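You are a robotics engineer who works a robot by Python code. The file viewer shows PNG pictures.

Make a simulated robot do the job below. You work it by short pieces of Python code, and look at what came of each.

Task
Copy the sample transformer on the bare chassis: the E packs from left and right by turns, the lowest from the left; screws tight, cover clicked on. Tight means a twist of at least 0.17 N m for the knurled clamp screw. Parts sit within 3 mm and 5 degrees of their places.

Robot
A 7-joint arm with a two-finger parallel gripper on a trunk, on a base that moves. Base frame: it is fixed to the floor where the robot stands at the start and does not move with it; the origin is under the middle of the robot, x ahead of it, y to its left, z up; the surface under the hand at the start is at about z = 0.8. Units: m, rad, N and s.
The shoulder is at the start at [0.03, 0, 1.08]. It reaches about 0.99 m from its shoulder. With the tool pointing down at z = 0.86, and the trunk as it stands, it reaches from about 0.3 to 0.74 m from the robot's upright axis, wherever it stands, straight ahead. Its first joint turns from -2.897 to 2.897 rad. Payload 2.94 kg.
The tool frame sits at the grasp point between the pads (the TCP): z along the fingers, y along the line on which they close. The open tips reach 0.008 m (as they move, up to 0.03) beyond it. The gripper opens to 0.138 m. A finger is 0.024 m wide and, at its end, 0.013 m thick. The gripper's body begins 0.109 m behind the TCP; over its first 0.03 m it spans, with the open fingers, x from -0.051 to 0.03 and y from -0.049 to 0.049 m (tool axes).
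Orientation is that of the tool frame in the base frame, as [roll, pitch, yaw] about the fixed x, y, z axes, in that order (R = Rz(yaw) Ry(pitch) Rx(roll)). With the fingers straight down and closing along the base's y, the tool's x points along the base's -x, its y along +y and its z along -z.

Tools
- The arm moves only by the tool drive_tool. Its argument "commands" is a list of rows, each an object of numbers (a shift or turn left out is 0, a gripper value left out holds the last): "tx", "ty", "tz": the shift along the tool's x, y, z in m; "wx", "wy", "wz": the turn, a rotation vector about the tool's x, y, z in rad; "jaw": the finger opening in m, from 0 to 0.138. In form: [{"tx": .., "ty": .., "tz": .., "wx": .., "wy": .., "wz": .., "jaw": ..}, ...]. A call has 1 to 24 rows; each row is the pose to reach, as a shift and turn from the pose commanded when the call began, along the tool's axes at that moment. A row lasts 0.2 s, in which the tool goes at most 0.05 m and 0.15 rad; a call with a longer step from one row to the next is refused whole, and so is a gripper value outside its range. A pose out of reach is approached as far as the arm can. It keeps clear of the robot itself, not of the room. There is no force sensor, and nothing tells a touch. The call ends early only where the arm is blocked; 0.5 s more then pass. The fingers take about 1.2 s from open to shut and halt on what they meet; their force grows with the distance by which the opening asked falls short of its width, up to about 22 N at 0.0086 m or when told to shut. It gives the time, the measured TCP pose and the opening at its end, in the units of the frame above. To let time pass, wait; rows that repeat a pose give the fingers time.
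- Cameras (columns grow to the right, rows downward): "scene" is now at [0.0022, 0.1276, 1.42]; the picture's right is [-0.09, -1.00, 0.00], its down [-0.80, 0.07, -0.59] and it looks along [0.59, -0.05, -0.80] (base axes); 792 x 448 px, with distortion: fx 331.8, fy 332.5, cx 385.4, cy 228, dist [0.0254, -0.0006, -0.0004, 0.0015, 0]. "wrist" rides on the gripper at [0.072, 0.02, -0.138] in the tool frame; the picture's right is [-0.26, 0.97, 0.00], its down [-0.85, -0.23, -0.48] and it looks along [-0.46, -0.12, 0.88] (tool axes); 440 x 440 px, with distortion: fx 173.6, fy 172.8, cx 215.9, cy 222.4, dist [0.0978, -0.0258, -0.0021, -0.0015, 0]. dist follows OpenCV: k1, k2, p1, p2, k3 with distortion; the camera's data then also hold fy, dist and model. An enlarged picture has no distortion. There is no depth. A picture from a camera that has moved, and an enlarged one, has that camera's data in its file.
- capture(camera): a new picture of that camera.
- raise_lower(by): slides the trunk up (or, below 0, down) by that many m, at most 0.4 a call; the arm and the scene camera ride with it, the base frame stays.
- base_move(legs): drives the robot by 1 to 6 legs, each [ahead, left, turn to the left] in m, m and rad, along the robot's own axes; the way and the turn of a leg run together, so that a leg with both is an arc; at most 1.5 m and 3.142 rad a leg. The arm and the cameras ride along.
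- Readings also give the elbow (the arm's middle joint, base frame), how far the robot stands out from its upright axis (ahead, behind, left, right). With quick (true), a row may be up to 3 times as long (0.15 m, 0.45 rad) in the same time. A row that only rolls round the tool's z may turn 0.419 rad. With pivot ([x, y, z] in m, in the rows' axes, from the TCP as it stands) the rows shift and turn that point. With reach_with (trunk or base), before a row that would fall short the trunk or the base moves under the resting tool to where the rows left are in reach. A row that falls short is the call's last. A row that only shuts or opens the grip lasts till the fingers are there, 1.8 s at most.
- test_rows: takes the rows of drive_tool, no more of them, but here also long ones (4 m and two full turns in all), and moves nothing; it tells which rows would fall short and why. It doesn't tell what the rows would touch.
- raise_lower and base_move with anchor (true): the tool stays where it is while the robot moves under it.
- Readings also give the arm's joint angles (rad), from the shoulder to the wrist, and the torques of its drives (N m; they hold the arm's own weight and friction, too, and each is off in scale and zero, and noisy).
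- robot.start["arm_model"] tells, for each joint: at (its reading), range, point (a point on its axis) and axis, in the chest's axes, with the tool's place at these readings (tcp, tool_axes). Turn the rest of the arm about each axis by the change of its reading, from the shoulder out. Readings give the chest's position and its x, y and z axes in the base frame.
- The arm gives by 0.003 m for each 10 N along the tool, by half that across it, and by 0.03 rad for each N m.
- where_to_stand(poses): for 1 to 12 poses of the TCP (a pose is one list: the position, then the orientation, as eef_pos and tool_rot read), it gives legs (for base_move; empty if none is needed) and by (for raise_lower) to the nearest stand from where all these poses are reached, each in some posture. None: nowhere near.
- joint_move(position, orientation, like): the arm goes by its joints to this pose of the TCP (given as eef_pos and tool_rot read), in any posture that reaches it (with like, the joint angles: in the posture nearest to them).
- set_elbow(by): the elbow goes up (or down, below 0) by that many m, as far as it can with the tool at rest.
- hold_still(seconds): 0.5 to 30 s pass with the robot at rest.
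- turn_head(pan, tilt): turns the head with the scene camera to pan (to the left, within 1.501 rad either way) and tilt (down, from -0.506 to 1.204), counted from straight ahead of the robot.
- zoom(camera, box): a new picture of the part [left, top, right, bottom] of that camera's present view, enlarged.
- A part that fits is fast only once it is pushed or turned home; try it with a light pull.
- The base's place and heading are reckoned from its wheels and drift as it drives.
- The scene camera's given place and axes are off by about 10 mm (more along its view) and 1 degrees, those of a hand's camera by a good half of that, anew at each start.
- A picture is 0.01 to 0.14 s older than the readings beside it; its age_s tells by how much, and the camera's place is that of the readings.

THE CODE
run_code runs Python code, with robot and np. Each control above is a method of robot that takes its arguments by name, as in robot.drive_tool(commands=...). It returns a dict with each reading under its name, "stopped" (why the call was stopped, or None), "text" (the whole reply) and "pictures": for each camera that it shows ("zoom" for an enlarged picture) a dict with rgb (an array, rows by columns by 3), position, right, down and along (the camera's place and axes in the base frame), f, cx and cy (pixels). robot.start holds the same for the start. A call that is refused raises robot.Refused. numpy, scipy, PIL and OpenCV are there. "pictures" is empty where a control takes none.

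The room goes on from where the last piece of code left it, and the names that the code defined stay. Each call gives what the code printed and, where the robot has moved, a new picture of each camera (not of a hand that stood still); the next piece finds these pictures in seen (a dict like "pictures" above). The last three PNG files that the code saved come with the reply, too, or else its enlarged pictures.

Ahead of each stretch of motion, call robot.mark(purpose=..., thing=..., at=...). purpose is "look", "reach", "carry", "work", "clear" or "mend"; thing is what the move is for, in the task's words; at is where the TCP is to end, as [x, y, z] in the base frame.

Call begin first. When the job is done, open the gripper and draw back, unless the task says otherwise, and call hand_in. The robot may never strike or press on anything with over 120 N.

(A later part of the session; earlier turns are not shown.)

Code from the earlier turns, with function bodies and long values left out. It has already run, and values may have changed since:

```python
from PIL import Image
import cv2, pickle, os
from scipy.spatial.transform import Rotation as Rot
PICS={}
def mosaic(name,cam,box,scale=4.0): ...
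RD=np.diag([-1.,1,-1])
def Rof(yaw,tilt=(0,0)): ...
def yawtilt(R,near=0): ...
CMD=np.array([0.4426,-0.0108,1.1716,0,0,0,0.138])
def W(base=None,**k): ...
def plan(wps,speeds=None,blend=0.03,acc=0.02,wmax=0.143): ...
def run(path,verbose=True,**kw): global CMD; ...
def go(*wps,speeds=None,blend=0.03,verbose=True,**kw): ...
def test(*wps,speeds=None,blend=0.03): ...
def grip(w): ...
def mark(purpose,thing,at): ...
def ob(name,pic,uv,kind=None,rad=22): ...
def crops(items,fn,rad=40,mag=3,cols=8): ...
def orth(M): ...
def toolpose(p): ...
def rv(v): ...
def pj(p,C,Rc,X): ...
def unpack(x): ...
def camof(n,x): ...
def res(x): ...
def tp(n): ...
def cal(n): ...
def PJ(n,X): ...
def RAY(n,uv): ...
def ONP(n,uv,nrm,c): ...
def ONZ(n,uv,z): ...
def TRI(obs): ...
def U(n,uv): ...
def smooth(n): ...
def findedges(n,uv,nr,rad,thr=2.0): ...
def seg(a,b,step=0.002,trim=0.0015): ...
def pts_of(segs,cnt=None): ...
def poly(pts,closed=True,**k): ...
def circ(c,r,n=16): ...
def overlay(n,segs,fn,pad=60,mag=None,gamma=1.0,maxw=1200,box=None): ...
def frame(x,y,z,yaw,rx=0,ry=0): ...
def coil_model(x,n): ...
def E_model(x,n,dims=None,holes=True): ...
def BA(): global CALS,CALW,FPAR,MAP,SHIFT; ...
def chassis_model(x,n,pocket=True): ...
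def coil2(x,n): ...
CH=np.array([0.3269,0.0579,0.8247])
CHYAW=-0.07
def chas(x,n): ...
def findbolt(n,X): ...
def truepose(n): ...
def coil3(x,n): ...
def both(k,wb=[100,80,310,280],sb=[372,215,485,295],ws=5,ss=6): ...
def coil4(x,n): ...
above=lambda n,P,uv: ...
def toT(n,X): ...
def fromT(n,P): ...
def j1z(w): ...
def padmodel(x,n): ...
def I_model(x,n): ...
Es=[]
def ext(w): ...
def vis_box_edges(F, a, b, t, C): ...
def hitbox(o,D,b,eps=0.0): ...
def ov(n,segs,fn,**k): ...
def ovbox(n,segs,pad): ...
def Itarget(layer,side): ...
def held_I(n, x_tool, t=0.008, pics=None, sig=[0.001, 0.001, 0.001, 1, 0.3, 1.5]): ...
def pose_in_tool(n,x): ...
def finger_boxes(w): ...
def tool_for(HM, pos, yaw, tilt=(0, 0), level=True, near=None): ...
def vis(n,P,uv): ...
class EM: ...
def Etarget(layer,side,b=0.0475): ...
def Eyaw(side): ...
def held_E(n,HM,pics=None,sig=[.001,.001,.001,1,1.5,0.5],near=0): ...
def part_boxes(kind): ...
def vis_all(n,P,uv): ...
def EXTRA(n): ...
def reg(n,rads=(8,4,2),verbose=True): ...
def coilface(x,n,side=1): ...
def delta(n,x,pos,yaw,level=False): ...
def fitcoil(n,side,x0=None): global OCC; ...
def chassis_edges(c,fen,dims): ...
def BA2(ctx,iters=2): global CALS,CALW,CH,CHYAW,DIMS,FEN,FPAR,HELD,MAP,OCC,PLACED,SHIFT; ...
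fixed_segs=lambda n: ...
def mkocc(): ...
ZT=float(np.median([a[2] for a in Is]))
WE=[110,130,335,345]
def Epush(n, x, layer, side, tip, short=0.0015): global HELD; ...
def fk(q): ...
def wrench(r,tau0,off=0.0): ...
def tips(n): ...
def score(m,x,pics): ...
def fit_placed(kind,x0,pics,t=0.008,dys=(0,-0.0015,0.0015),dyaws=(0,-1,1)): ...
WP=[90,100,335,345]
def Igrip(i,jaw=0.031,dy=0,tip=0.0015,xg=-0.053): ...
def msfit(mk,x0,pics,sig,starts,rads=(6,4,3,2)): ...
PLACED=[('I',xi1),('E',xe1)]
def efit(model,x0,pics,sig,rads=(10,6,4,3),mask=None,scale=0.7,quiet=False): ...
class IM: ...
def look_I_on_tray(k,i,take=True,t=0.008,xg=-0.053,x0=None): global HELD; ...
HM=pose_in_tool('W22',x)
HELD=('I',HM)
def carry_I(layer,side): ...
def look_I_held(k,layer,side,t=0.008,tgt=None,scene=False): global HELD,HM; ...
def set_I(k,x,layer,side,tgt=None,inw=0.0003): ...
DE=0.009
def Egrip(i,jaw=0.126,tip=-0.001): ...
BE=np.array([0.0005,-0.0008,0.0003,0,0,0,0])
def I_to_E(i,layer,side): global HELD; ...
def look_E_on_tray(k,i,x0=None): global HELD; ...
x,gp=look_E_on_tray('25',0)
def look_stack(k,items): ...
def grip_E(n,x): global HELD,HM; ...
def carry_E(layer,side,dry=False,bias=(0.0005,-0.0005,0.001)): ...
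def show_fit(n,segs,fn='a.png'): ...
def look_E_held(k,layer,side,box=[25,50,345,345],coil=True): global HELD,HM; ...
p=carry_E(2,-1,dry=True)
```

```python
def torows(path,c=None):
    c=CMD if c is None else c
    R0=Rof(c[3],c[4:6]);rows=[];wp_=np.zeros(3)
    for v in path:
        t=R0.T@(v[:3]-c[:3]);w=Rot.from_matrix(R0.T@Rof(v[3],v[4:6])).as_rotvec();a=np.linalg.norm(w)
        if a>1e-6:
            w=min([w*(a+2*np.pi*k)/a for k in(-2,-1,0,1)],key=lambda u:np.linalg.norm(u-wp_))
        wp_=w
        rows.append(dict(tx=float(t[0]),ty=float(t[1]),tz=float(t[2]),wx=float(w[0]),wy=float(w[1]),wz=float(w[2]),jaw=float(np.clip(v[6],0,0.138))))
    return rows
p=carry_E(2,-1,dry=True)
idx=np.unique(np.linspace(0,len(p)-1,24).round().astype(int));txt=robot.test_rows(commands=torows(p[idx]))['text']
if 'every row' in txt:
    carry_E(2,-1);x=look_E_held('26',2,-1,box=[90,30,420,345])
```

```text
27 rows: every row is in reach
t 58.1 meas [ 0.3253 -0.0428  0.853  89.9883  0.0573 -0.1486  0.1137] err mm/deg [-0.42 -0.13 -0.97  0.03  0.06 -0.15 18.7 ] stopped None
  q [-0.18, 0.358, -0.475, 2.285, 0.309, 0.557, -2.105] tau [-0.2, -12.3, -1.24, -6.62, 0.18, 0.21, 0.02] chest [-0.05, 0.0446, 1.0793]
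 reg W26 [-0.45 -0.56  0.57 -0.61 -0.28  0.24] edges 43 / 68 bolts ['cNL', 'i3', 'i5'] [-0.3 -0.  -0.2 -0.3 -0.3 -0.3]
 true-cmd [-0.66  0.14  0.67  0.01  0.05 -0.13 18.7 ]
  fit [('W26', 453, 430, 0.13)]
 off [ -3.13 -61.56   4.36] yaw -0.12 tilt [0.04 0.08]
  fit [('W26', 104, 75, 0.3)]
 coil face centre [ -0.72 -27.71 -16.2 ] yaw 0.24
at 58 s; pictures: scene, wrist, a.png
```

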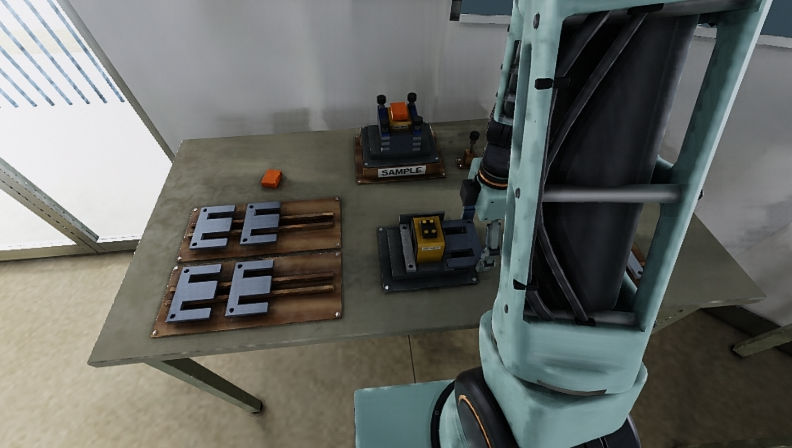

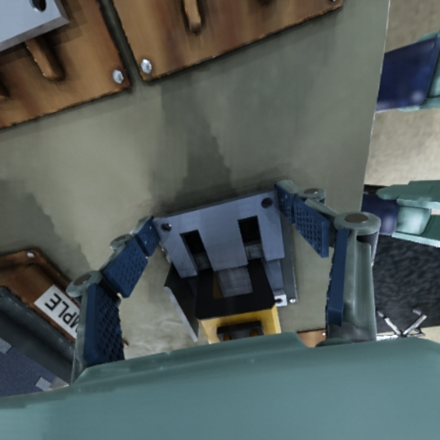

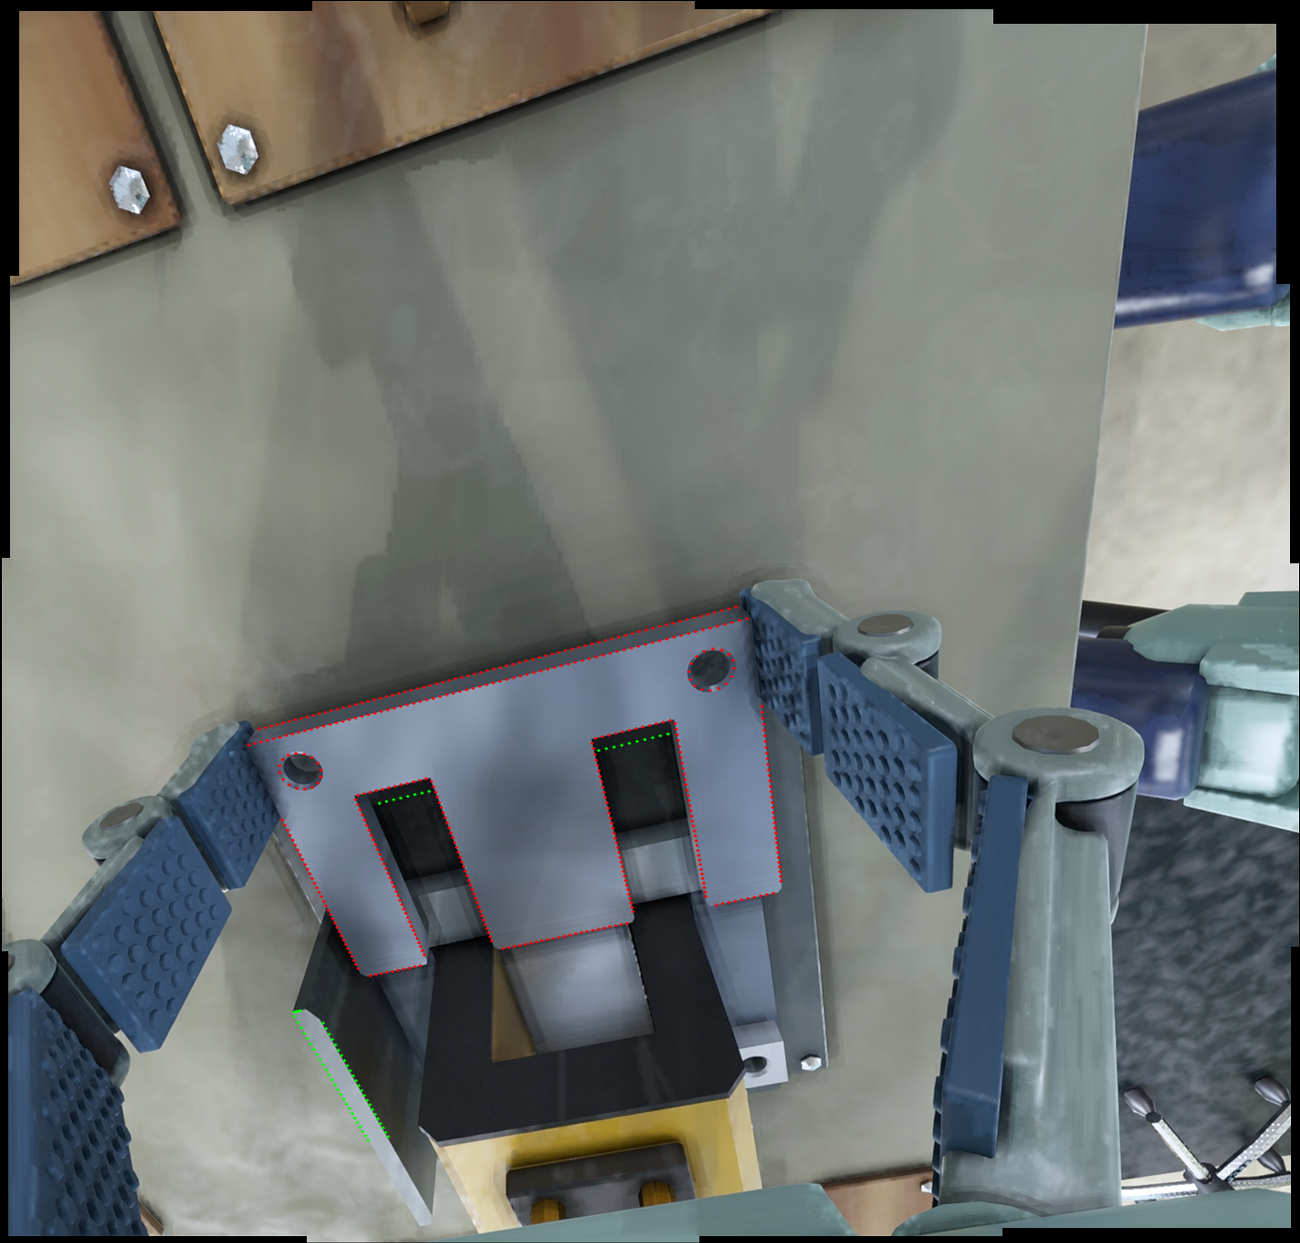

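```python
def insert_E(k,x,layer,side,lift=0.0026,xl=-0.0005,b=0.072):
    n='W'+k;b0=side*(x[1]-CH[1])
    def at(bb,dx,dz): return CMD+delta(n,x,Etarget(layer,side,bb)+[dx,0,dz],Eyaw(side))
    go(at(min(b0,0.107),xl,lift),at(0.100,xl,lift),at(b+0.003,-0.0001,lift*0.8),at(b,0.0001,-0.0002),speeds=[0.003,0.006,0.010,0.003],blend=0.001)
insert_E('26',x,2,-1)
x=look_E_held('27',2,-1,box=WE)
```

```text
t 59.8 meas [ 0.3287 -0.0058  0.8491 90.2745  0.1729 -0.205   0.1137] err mm/deg [-0.25 -0.2  -0.3   0.19  0.17 -0.21 18.7 ] stopped None
  q [-0.26, 0.36, -0.447, 2.299, 0.307, 0.534, -2.002] tau [-0.95, -12.17, -0.72, -7.17, 0.39, -0.08, 0.18] chest [-0.0504, 0.0445, 1.0794]
 reg W27 [-0.23 -0.72  0.18  0.03 -0.02 -0.49] edges 118 / 138 bolts ['cFR', 'cNL', 'cNR'] [ 0.2  0.1 -0.5  0.1  0.1  0.2]
 true-cmd [-0.11  0.06  0.64  0.11  0.12 -0.17 18.7 ]
  fit [('W27', 352, 322, 0.14)]
 off [  0.67 -24.62  -0.2 ] yaw 0.11 tilt [0.1 0.1]
  fit [('W27', 132, 116, 0.39)]
 coil face centre [ -0.02 -27.62 -16.2 ] yaw 0.42
at 60 s; pictures: scene, wrist, a.png
```

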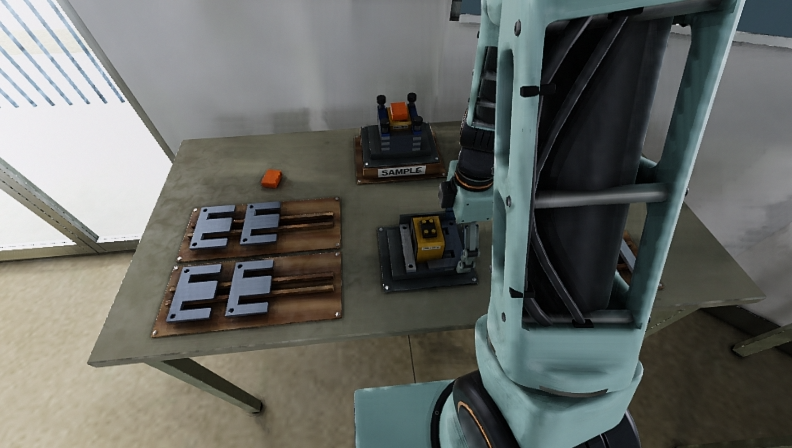

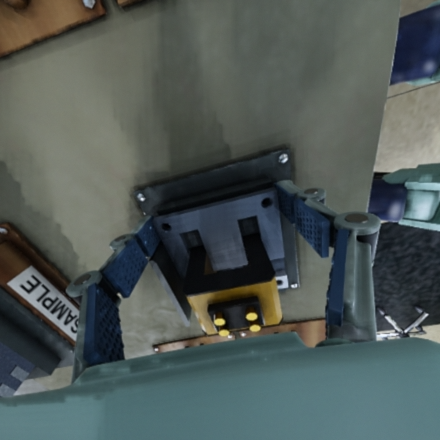

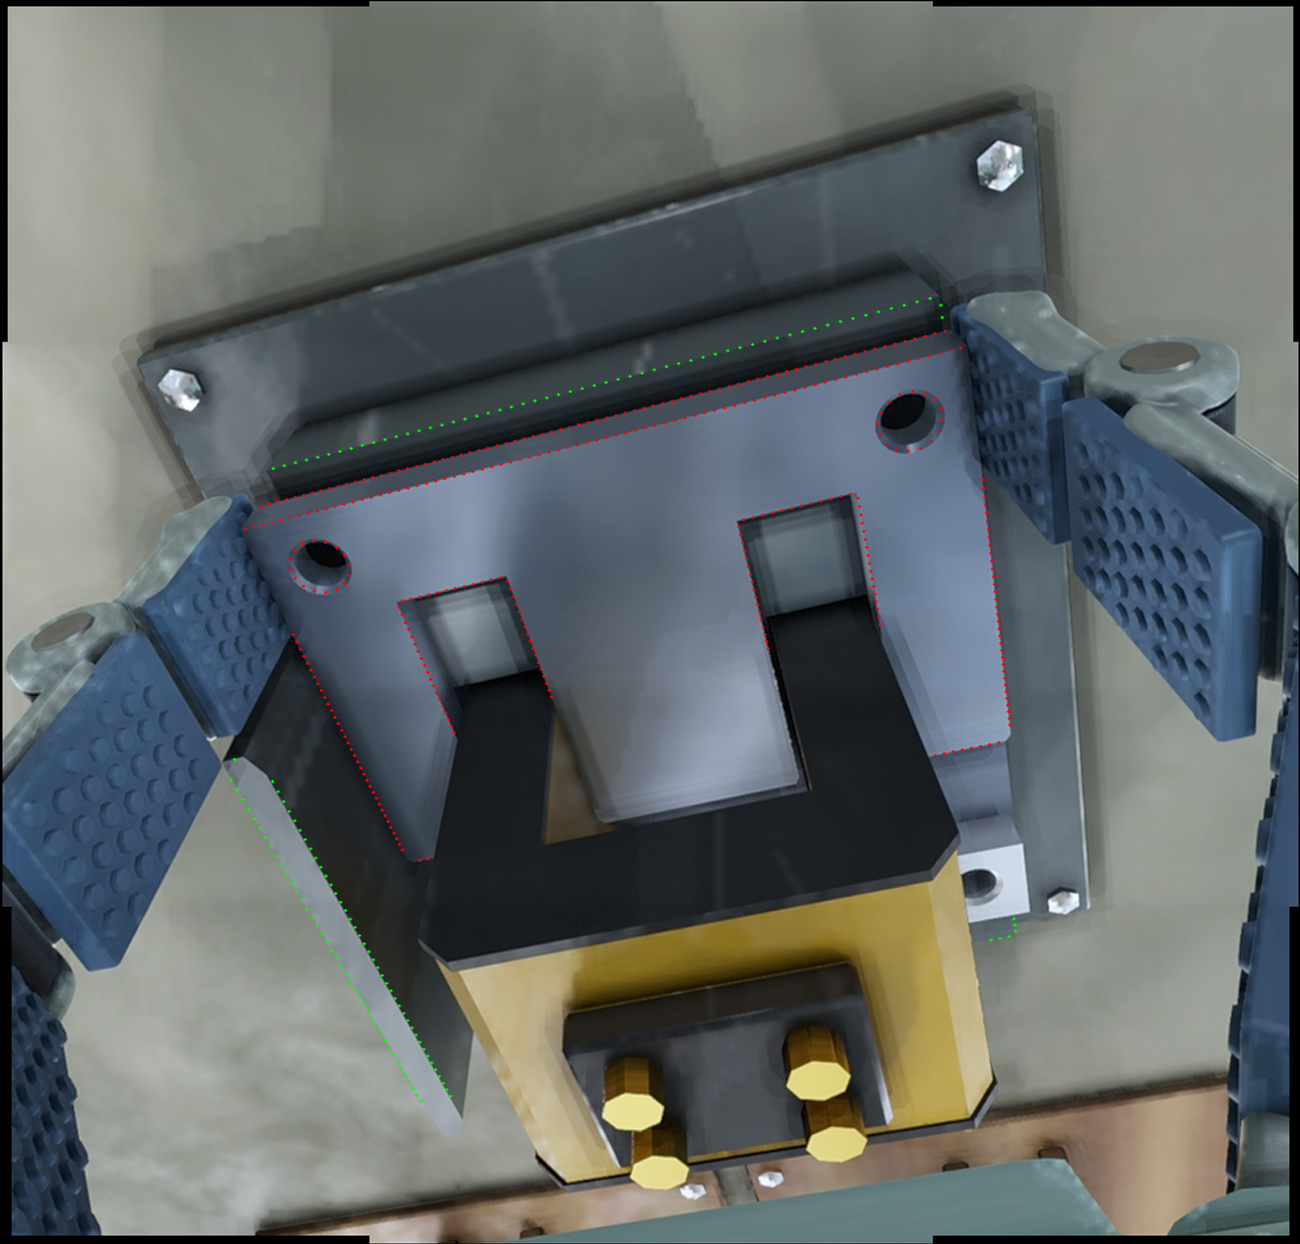

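```python
def Epush(k,x,layer,side,tip=-0.0005,short=0.0005):
    global HELD
    n='W'+k;bias=truepose(n)-CMD;bias[6]=0;bias[4:6]=0;bias[2]=min(bias[2],0.0006)
    c0=CMD.copy();zp=CH[2]+0.008*(layer-1)+tip+ext(0.064)-bias[2]
    yb=x[1]-bias[1];yend=CH[1]+side*(0.0475+short+0.012)-bias[1]
    pe=W(c0,x=CH[0]+0.0004-bias[0],y=yend,z=zp,yaw=(CHYAW-90*side)-bias[3],jaw=0.064)
    mark('work','E pack %d'%layer,pe)
    run([W(jaw=0.121)],verbose=False);HELD=None
    go(W(pe,y=yb+side*0.018,jaw=0.121),speeds=0.015,verbose=False)
    run([W(jaw=0.064)],verbose=False)
    go(W(pe,dy=side*0.003),pe,speeds=[0.008,0.003],blend=0.001)
def look_E_pushed(k,layer,side):
    global PLACED
    n='W'+k;P0=list(PLACED);x0=np.array([*Etarget(layer,side),Eyaw(side),0,0]);PLACED=P0+[('E',x0)]
    both(k,wb=WP,ws=5,sb=None);PLACED=P0
    x0[1]=fromT(n,[-0.012,0,0.025])[1]
    x,m=fit_placed('E',x0,[n],dys=(0,),dyaws=(0,));print(' off',np.round((x[:3]-Etarget(layer,side))*1e3,2),'yaw',round(x[3]-Eyaw(side),2),'back in tool',toT(n,x[:3]));tips(n)
    show_fit(n,m(x,n));return x
Epush('27',x,2,-1)
x=look_E_pushed('28',2,-1)
```

```text
t 64.0 meas [ 0.3296 -0.0034  0.8594 89.7018 -0.3436  0.0251  0.0644] err mm/deg [ 0.87 -0.98 -1.   -0.15 -0.34  0.03  0.4 ] stopped None
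  q [-0.325, 0.337, -0.501, 2.295, 0.29, 0.565, -1.965] tau [-0.68, -11.24, -0.68, -5.42, 0.26, 0.18, 0.02] chest [-0.0502, 0.0446, 1.0795]
 reg W28 [-0.61  0.35  0.71  0.18 -0.14  0.02] edges 84 / 112 bolts ['cFR', 'cNR'] [-0.2 -0.  -0.1  0.1]
 true-cmd [ 0.28  0.33  0.26 -0.12 -0.32 -0.04  0.4 ]
  score 104 of 126
 off [-0.19 -0.56  0.  ] yaw -0.26 back in tool [-0.0118  0.001   0.0196]
 tips [array([-31.3, -49.2,   7.1]), array([ 33.1, -49.5,   7.2])]
at 64 s; pictures: scene, wrist, a.png
```

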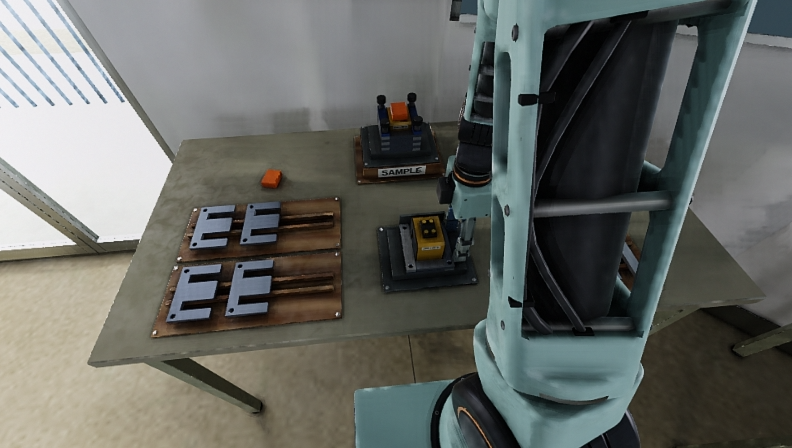

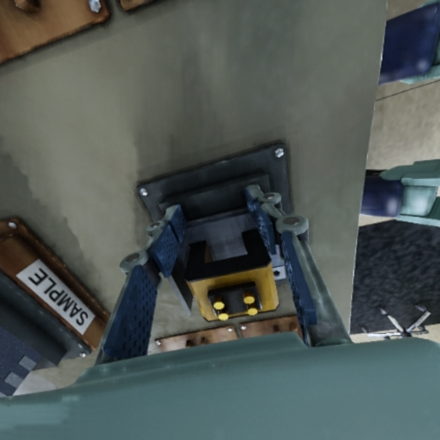

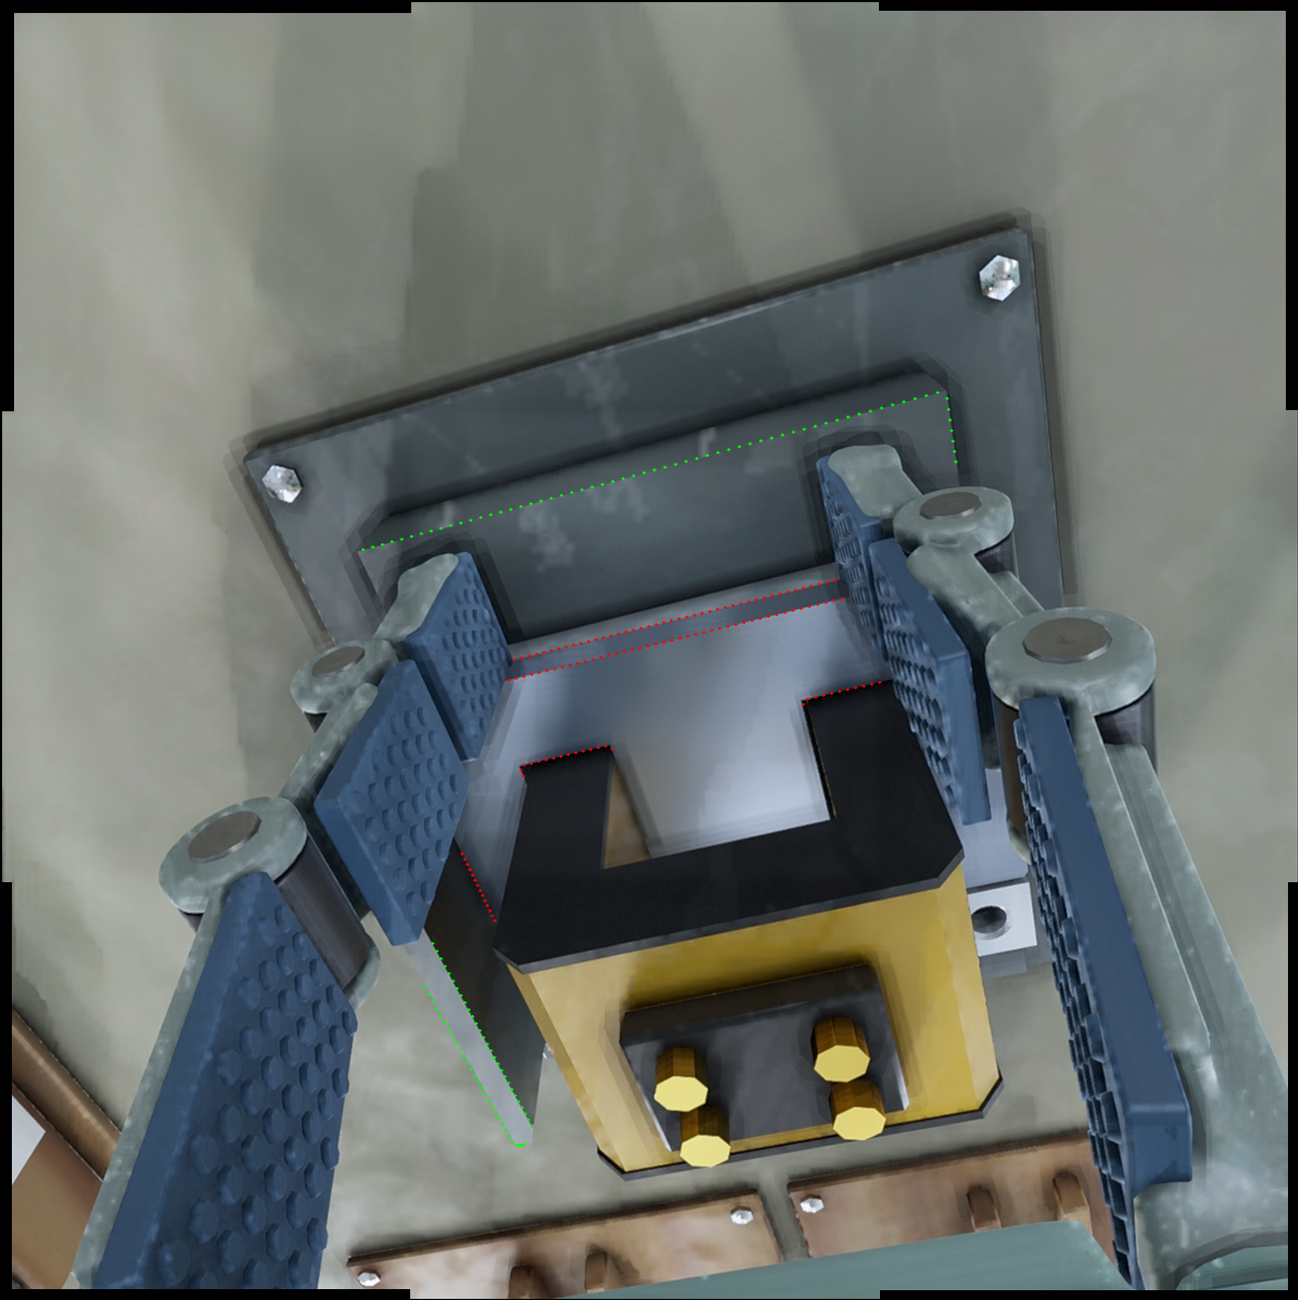

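```python
def nudge(x,layer,side):
    off=x[1]-Etarget(layer,side)[1];go(W(dy=-off,dyaw=-(x[3]-Eyaw(side))),speeds=0.003,verbose=False)
    xx=x.copy();xx[1]-=off;xx[3]=Eyaw(side);return xx
x=nudge(x,2,-1);PLACED.append(('E',x));LAYERS=2
BI=np.array([0.0003,-0.0009,0.0004,0,0,0,0])
def E_to_I(i,side,layer,g=None,dry=False):
    g=(Igrip(i) if g is None else g)-BI
    if side>0:
        wps=[W(dy=0.006,dz=0.002),W(dy=0.012,z=0.95,jaw=0.055),W(x=0.30,y=-0.05,z=0.955,yaw=-40,jaw=max(0.04,g[6])),W(g,dz=0.04),g];sp=[0.015,0.04,0.047,0.047,0.018];bl=[0.004,0.025,0.05,0.022]
    else:
        wps=[W(dy=-0.008,dz=0.002),W(dy=-0.05,z=max(0.895,CMD[2]+0.01),dyaw=-10,jaw=0.058),W(g,dz=0.04),g];sp=[0.015,0.04,0.047,0.018];bl=[0.004,0.025,0.022]
    if dry: return test(*wps,speeds=sp,blend=bl)
    mark('reach','I bar %d'%layer,g);go(*wps,speeds=sp,blend=bl)
E_to_I(2,-1,3,dry=True)
E_to_I(2,-1,3)
x,gp=look_I_on_tray('29',2)
o=look_stack('29',[('E',2,-1),('I',2,1)])
```

```text
15 rows: every row is in reach
t 68.1 meas [ 0.2235 -0.297   0.8478  0.0912  0.0338  0.1146  0.0307] err mm/deg [-1.18 -0.54  0.43  0.11  0.03  0.11 -0.3 ] stopped None
  q [0.276, 0.614, -0.82, 2.073, 0.67, 0.74, -1.527] tau [-0.85, -13.84, -3.98, -5.37, 0.0, -0.03, 0.03] chest [-0.0502, 0.0446, 1.0796]
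 reg W29 [ 0.22 -0.3   0.25 -0.1  -0.02  0.07] edges 0 / 0 bolts ['i7'] [-0.1  0.2]
 true-cmd [-1.23 -0.16  1.48  0.14 -0.    0.08 -0.3 ]
  fit [('W29', 245, 216, 0.2)]
 grip point in tool mm [-1.24 -0.85 31.41] tips above underside 2.21 yaw -0.13 vs map [-0.33 -0.1   0.39]
 reg S29 [ 0.13  0.1   0.06 -0.05  0.03  0.04] edges 223 / 244 bolts ['cFL', 'cFR', 'cNL', 'cNR'] [-0.1  0.3 -0.1  0.2  0.1  0.1  0.1  0.4]
  score 158 of 201
  E 2 [ 0.25 -0.38  0.  ] 179.85
  score 223 of 248
  I 2 [0.7  0.61 0.  ] -0.19
at 68 s; pictures: scene, wrist, a.png, b.png
```

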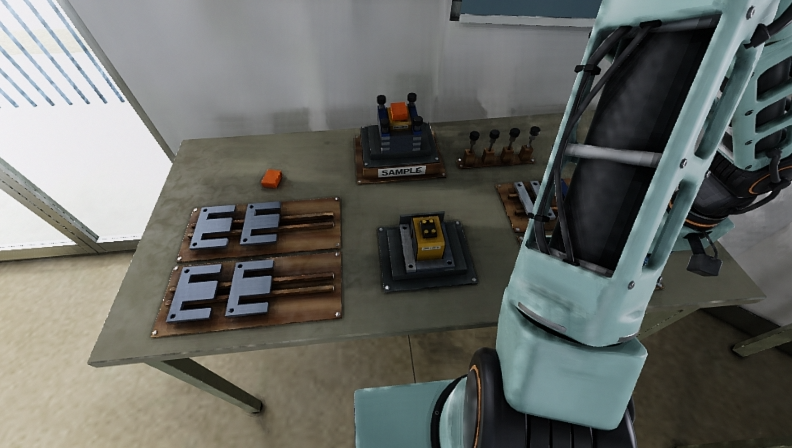

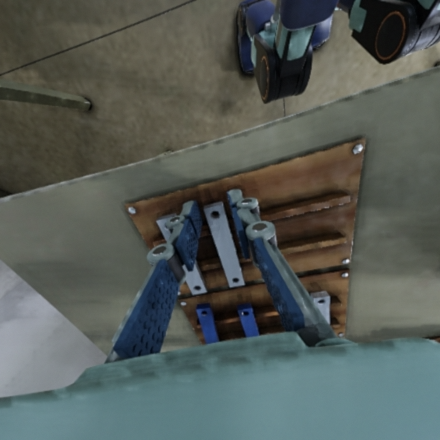

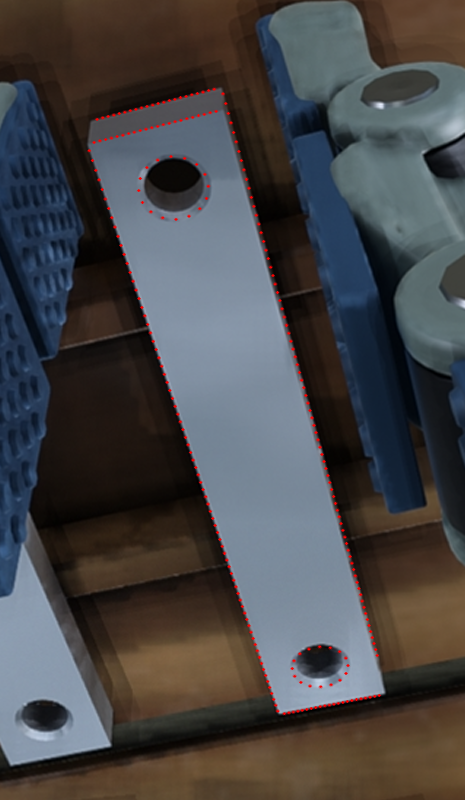

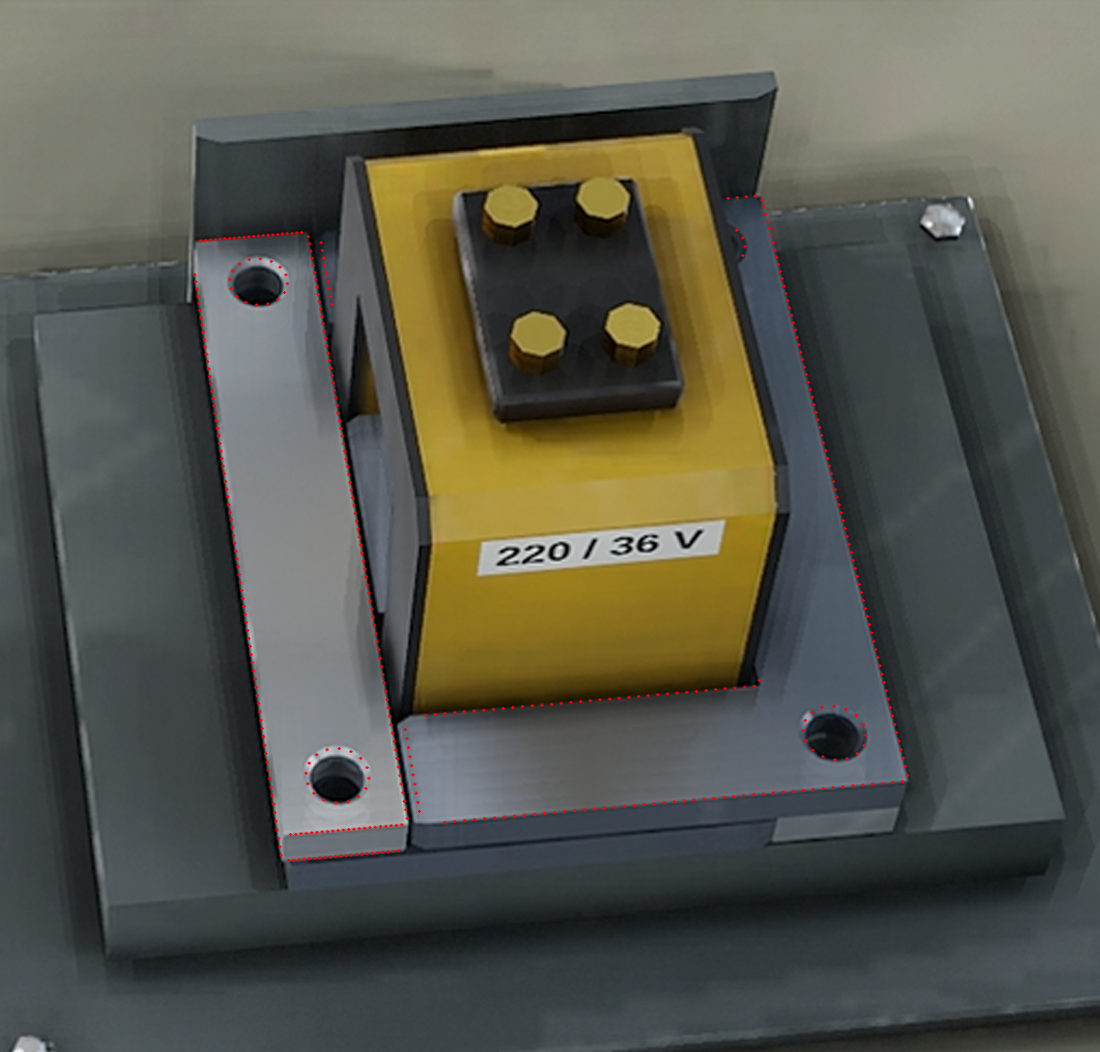

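```python
PLACED=PLACED[:2]+o[::-1]
def grip_I(k,x,gp,tip=0.0014):
    global HM,HELD
    T,R=tp('W'+k);d=R@np.array([gp[0],gp[1],gp[2]-ext(0.019)-tip])
    if np.abs(d).max()>0.0007: go(W(dx=d[0],dy=d[1],dz=d[2],jaw=0.025),verbose=False)
    else: d=np.zeros(3)
    run([W(jaw=0.005)])
    HM=pose_in_tool('W'+k,x);HM[:3,3]-=R.T@d;HM[1,3]=0;HM[:3,:3]=RD;HELD=('I',HM)
grip_I('29',x,gp)
carry_I(3,-1)
def held_I(n,x_tool,t=0.008,pics=None,sig=[.001,.001,.001,1,0.3,1.5]):
    T,R=tp(n);Rw=R@x_tool[:3,:3];o=T+R@x_tool[:3,3];y,tl=yawtilt(Rw@RD,0)
    m=IM(t);x=efit(m,[*o,y,*tl],pics or [n],sig,rads=(10,6,3,2),mask=vis);return x,m
WIP=[130,110,375,320]
x=look_I_held('30',3,-1);print(HM[:3,3])
```

```text
t 69.6 meas [ 0.2249 -0.2977  0.8462  0.0912  0.0338  0.1146  0.0193] err mm/deg [-1.02 -0.39 -0.36  0.11  0.03  0.11 14.3 ] stopped None
  q [0.276, 0.618, -0.817, 2.068, 0.674, 0.74, -1.525] tau [-0.47, -13.22, -3.68, -5.66, 0.06, 0.16, 0.03] chest [-0.0502, 0.0446, 1.0796]
t 72.3 meas [ 0.2706  0.016   0.8762  0.0913 -0.0343  0.2291  0.0193] err mm/deg [-1.63  0.33 -0.36  0.13 -0.03  0.23 14.3 ] stopped None
  q [-0.883, 0.262, -1.047, 2.463, 0.412, 0.59, -0.501] tau [-0.07, -6.72, -1.48, -6.05, 0.16, 0.13, 0.05] chest [-0.0502, 0.0446, 1.0794]
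 reg W30 [ 0.62 -0.32  0.32 -0.26  0.34 -0.06] edges 135 / 142 bolts ['cFL', 'cFR', 'cNL', 'cNR'] [-0.2 -0.5  0.   0.1  0.6 -1.  -0.2 -0.2]
 true-cmd [-0.55  0.52  0.33  0.13 -0.06  0.23 14.3 ]
  fit [('W30', 137, 126, 0.17)]
 off [-4.28 -3.71  5.29] yaw -0.12 tilt [0.   0.34]
[-0.0524 -0.0003  0.0224]
at 72 s; pictures: scene, wrist, a.png
```

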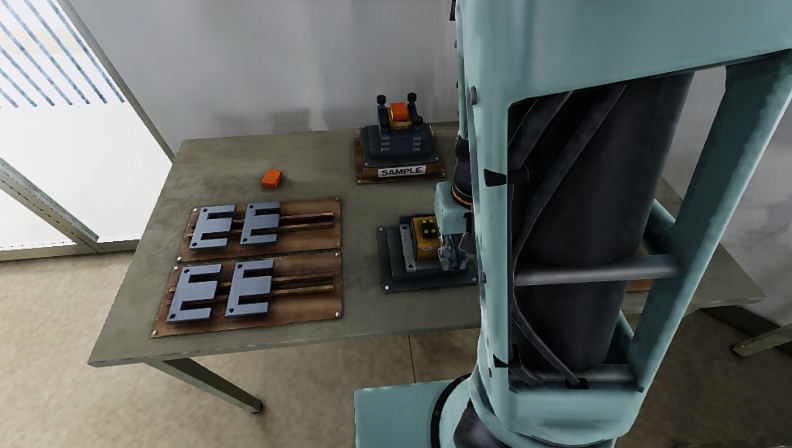

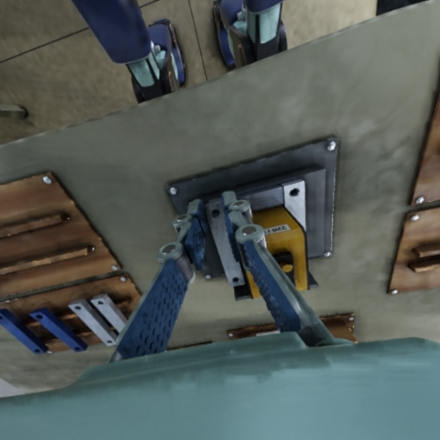

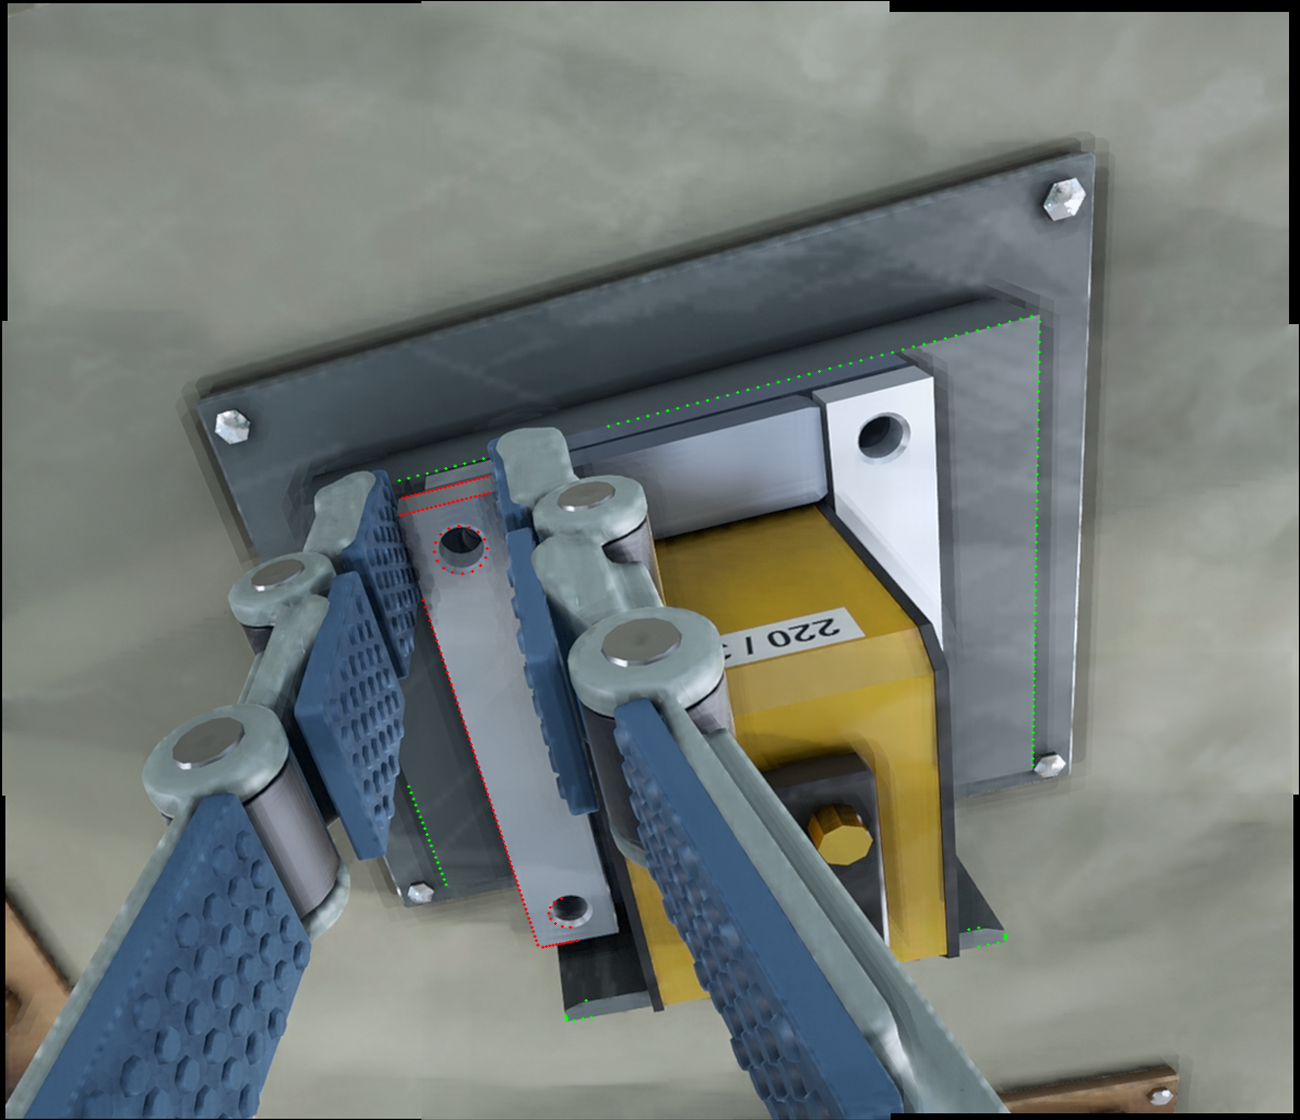

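```python
set_I('30',x,3,-1,inw=0.0003)
x=look_I_held('31',3,-1)
```

```text
t 73.1 meas [0.276  0.0194 0.8711 0.0912 0.0338 0.1146 0.0193] err mm/deg [-0.41 -0.14  0.04  0.    0.03  0.11 14.3 ] stopped None
  q [-0.855, 0.288, -1.009, 2.454, 0.452, 0.581, -0.524] tau [-0.14, -7.39, -1.68, -5.44, 0.15, 0.04, 0.03] chest [-0.0502, 0.0447, 1.0794]
 reg W31 [-0.37  0.02  0.37 -0.16  0.46  0.02] edges 134 / 142 bolts ['cFL', 'cFR', 'cNL', 'cNR'] [-0.3 -0.7  0.1  0.3  0.4 -1.1 -0.3 -0.4]
 true-cmd [ 0.03  0.17  0.74  0.   -0.02  0.16 14.3 ]
  fit [('W31', 134, 128, 0.22)]
 off [ 0.52 -0.2   0.32] yaw -0.06 tilt [0.09 0.26]
at 73 s; pictures: scene, wrist, a.png
```

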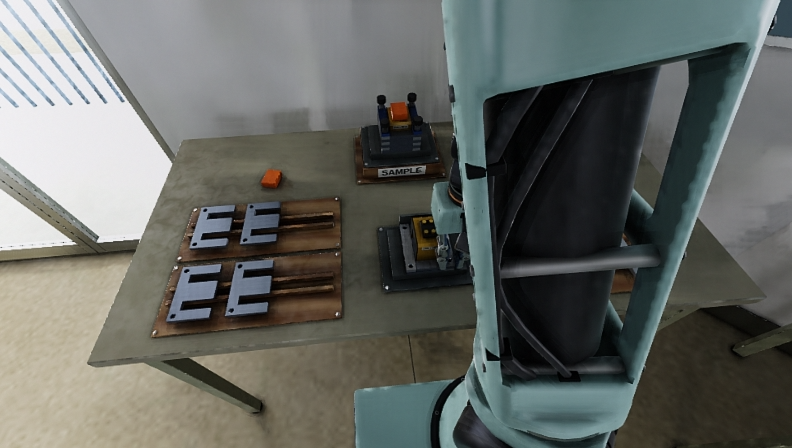

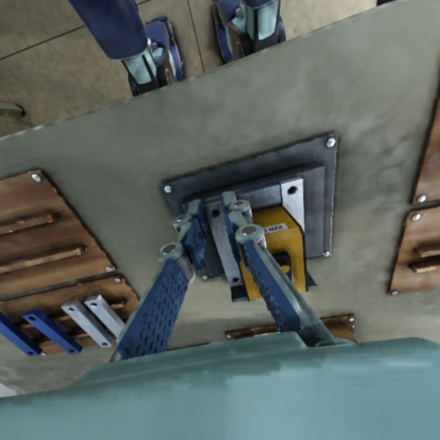

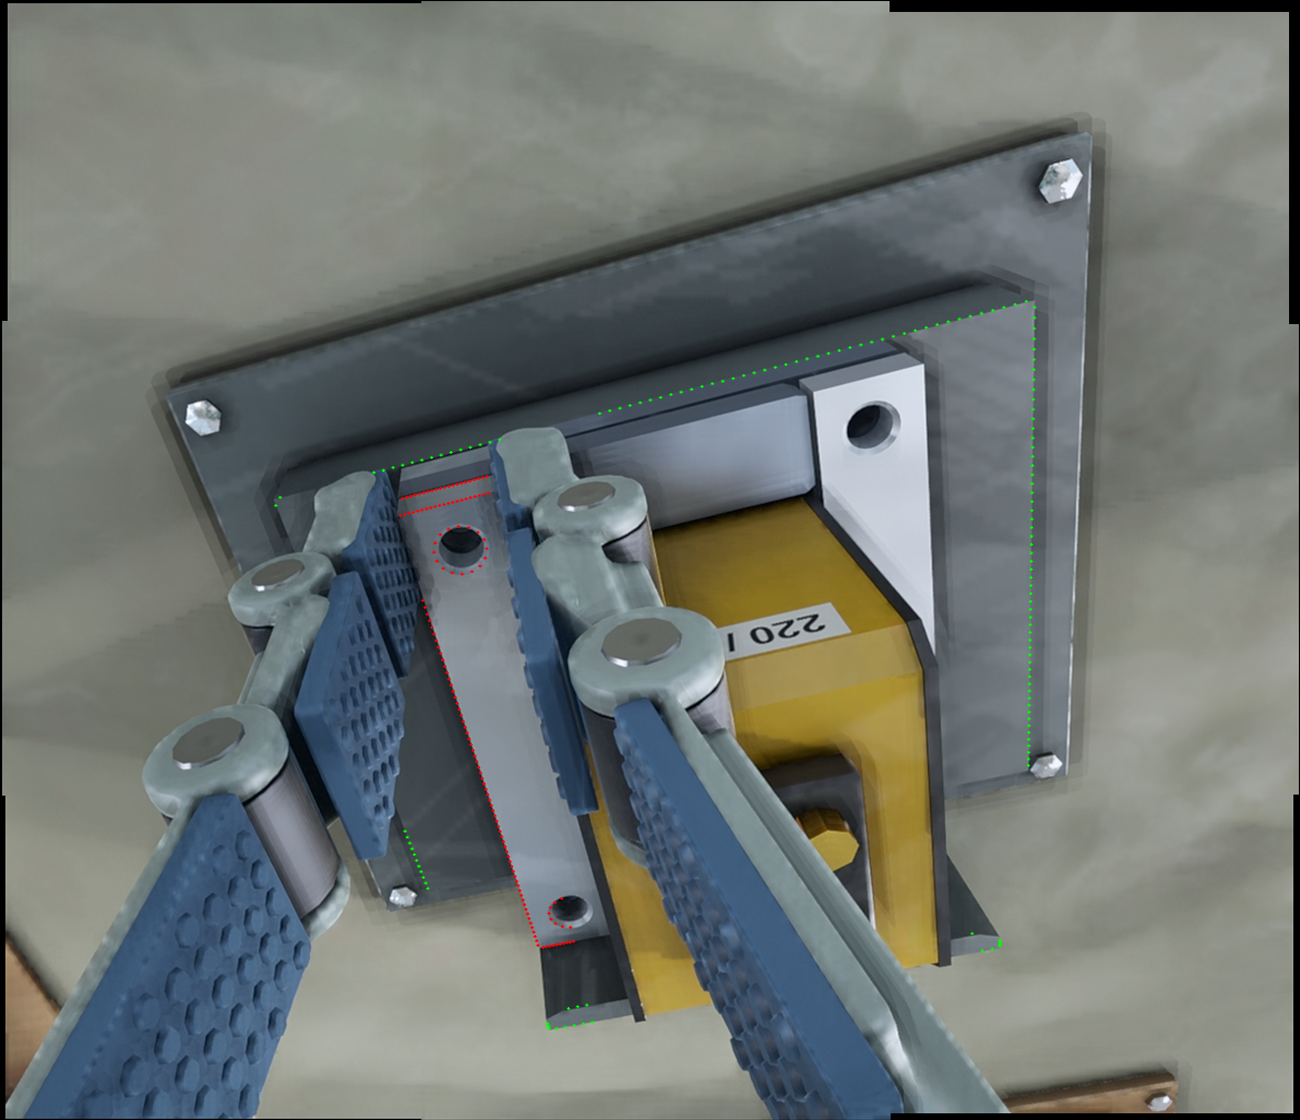

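```python
PLACED.append(('I',np.array([x[0],x[1],Itarget(3,-1)[2],x[3],0,0])))
I_to_E(4,3,-1)
x,gp=look_E_on_tray('32',4)
look_stack('32',[('I',3,-1)]);
```

```text
t 77.5 meas [  0.2778   0.4417   0.8323 -89.8737   0.1145   0.0342   0.1261] err mm/deg [-0.24 -0.42 -1.4   0.19  0.11  0.03  0.1 ] stopped None
  q [-1.639, 0.932, -1.009, 1.791, 0.949, 0.993, 1.799] tau [-0.79, -16.93, -6.83, -4.9, 0.12, -0.04, 0.0] chest [-0.0502, 0.0446, 1.0796]
 reg W32 [0. 0. 0. 0. 0. 0.] edges 0 / 0 bolts [] []
 true-cmd [ 0.07  0.43 -0.94  0.12  0.09  0.11  0.1 ]
  fit [('W32', 483, 457, 0.14)]
 back in tool mm [ 8.27 -0.32 16.67] tips above underside -1.26 yaw -0.08 vs map [-0.81  0.53 -0.7 ]
 reg S32 [ 0.08  0.03  0.11 -0.04 -0.04 -0.06] edges 229 / 249 bolts ['cFL', 'cFR', 'cNL', 'cNR'] [-0.1  0.  -0.3  0.1  0.   0.1  0.1  0.4]
  score 153 of 176
  I 3 [ 0.61 -0.15  0.  ] -0.23
at 77 s; pictures: scene, wrist, a.png, b.png
```

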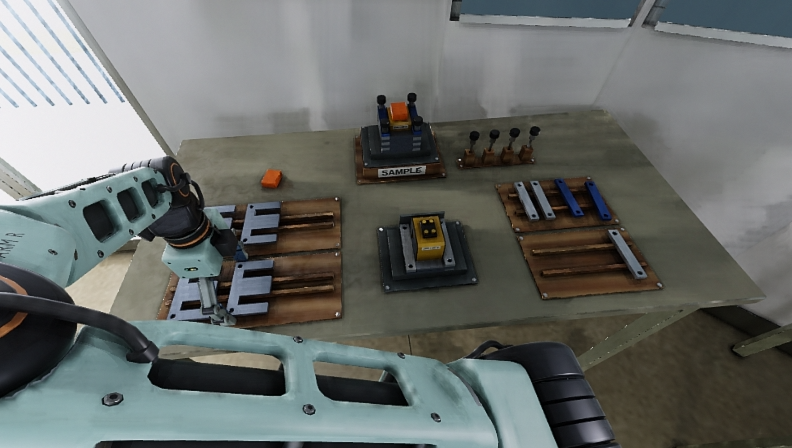

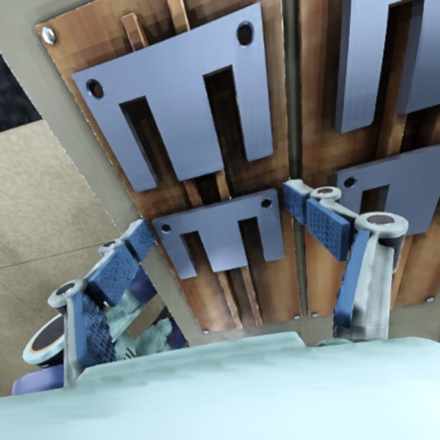

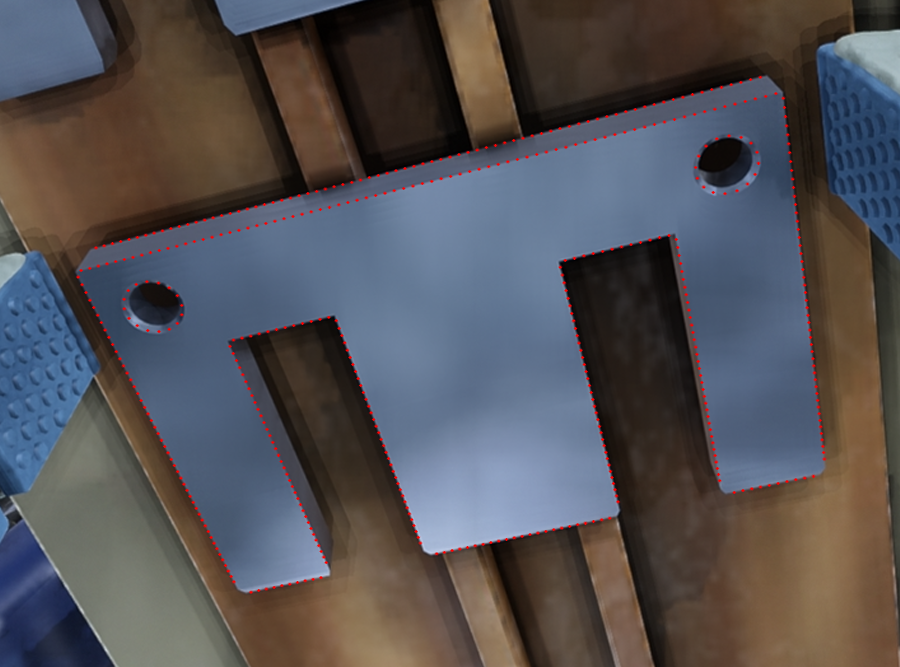

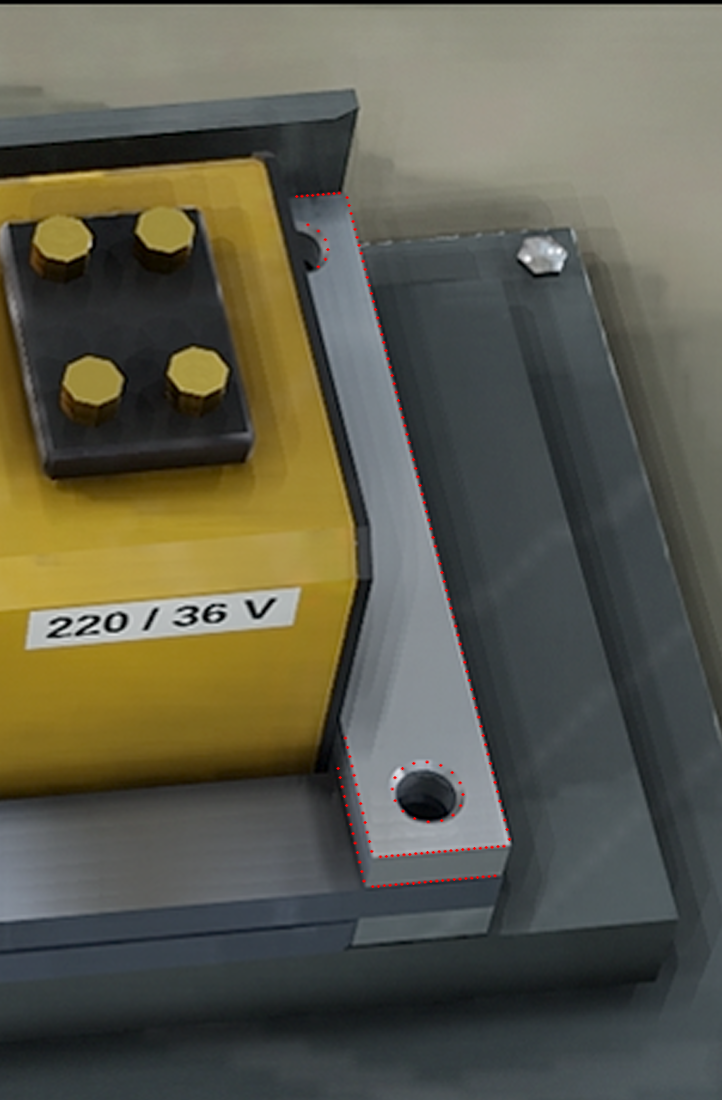

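```python
grip_E('W32',x)
carry_E(3,1,dry=True)
carry_E(3,1);x=look_E_held('33',3,1,box=[25,40,345,345])
```

```text
t 78.0 meas [  0.2776   0.4418   0.8322 -89.9309   0.1144   0.1487   0.1137] err mm/deg [-0.44 -0.32 -1.5   0.13  0.11  0.15 18.7 ] stopped None
  q [-1.639, 0.932, -1.009, 1.791, 0.949, 0.995, 1.798] tau [0.09, -16.21, -6.73, -5.53, 0.01, -0.03, 0.05] chest [-0.0502, 0.0447, 1.0796]
10 rows: every row is in reach
t 80.5 meas [  0.3268   0.1596   0.8616 -89.8737   0.1718   0.0343   0.0948] err mm/deg [ 1.09 -0.26 -0.1   0.16  0.17  0.03 -0.2 ] stopped None
  q [-1.29, 0.641, -1.155, 2.25, 0.86, 0.81, 1.115] tau [-0.82, -9.97, -5.01, -5.18, -0.01, 0.08, 0.09] chest [-0.0502, 0.0447, 1.0794]
 reg W33 [-0.1  -0.7  -0.21  0.07 -0.1  -0.82] edges 24 / 24 bolts ['eFR2', 'eNR', 'eNR2'] [ 1.1  0.3  0.9 -0.2 -0.2  0.1]
 true-cmd [ 0.46 -0.43  0.75  0.08  0.16  0.07 -0.2 ]
  fit [('W33', 172, 118, 0.42)]
 off [-1.99 63.03  5.38] yaw -0.22 tilt [-0.07  0.45]
  fit [('W33', 117, 87, 0.3)]
 coil face centre [ -0.27  28.24 -16.2 ] yaw 0.09
at 80 s; pictures: scene, wrist, a.png
```

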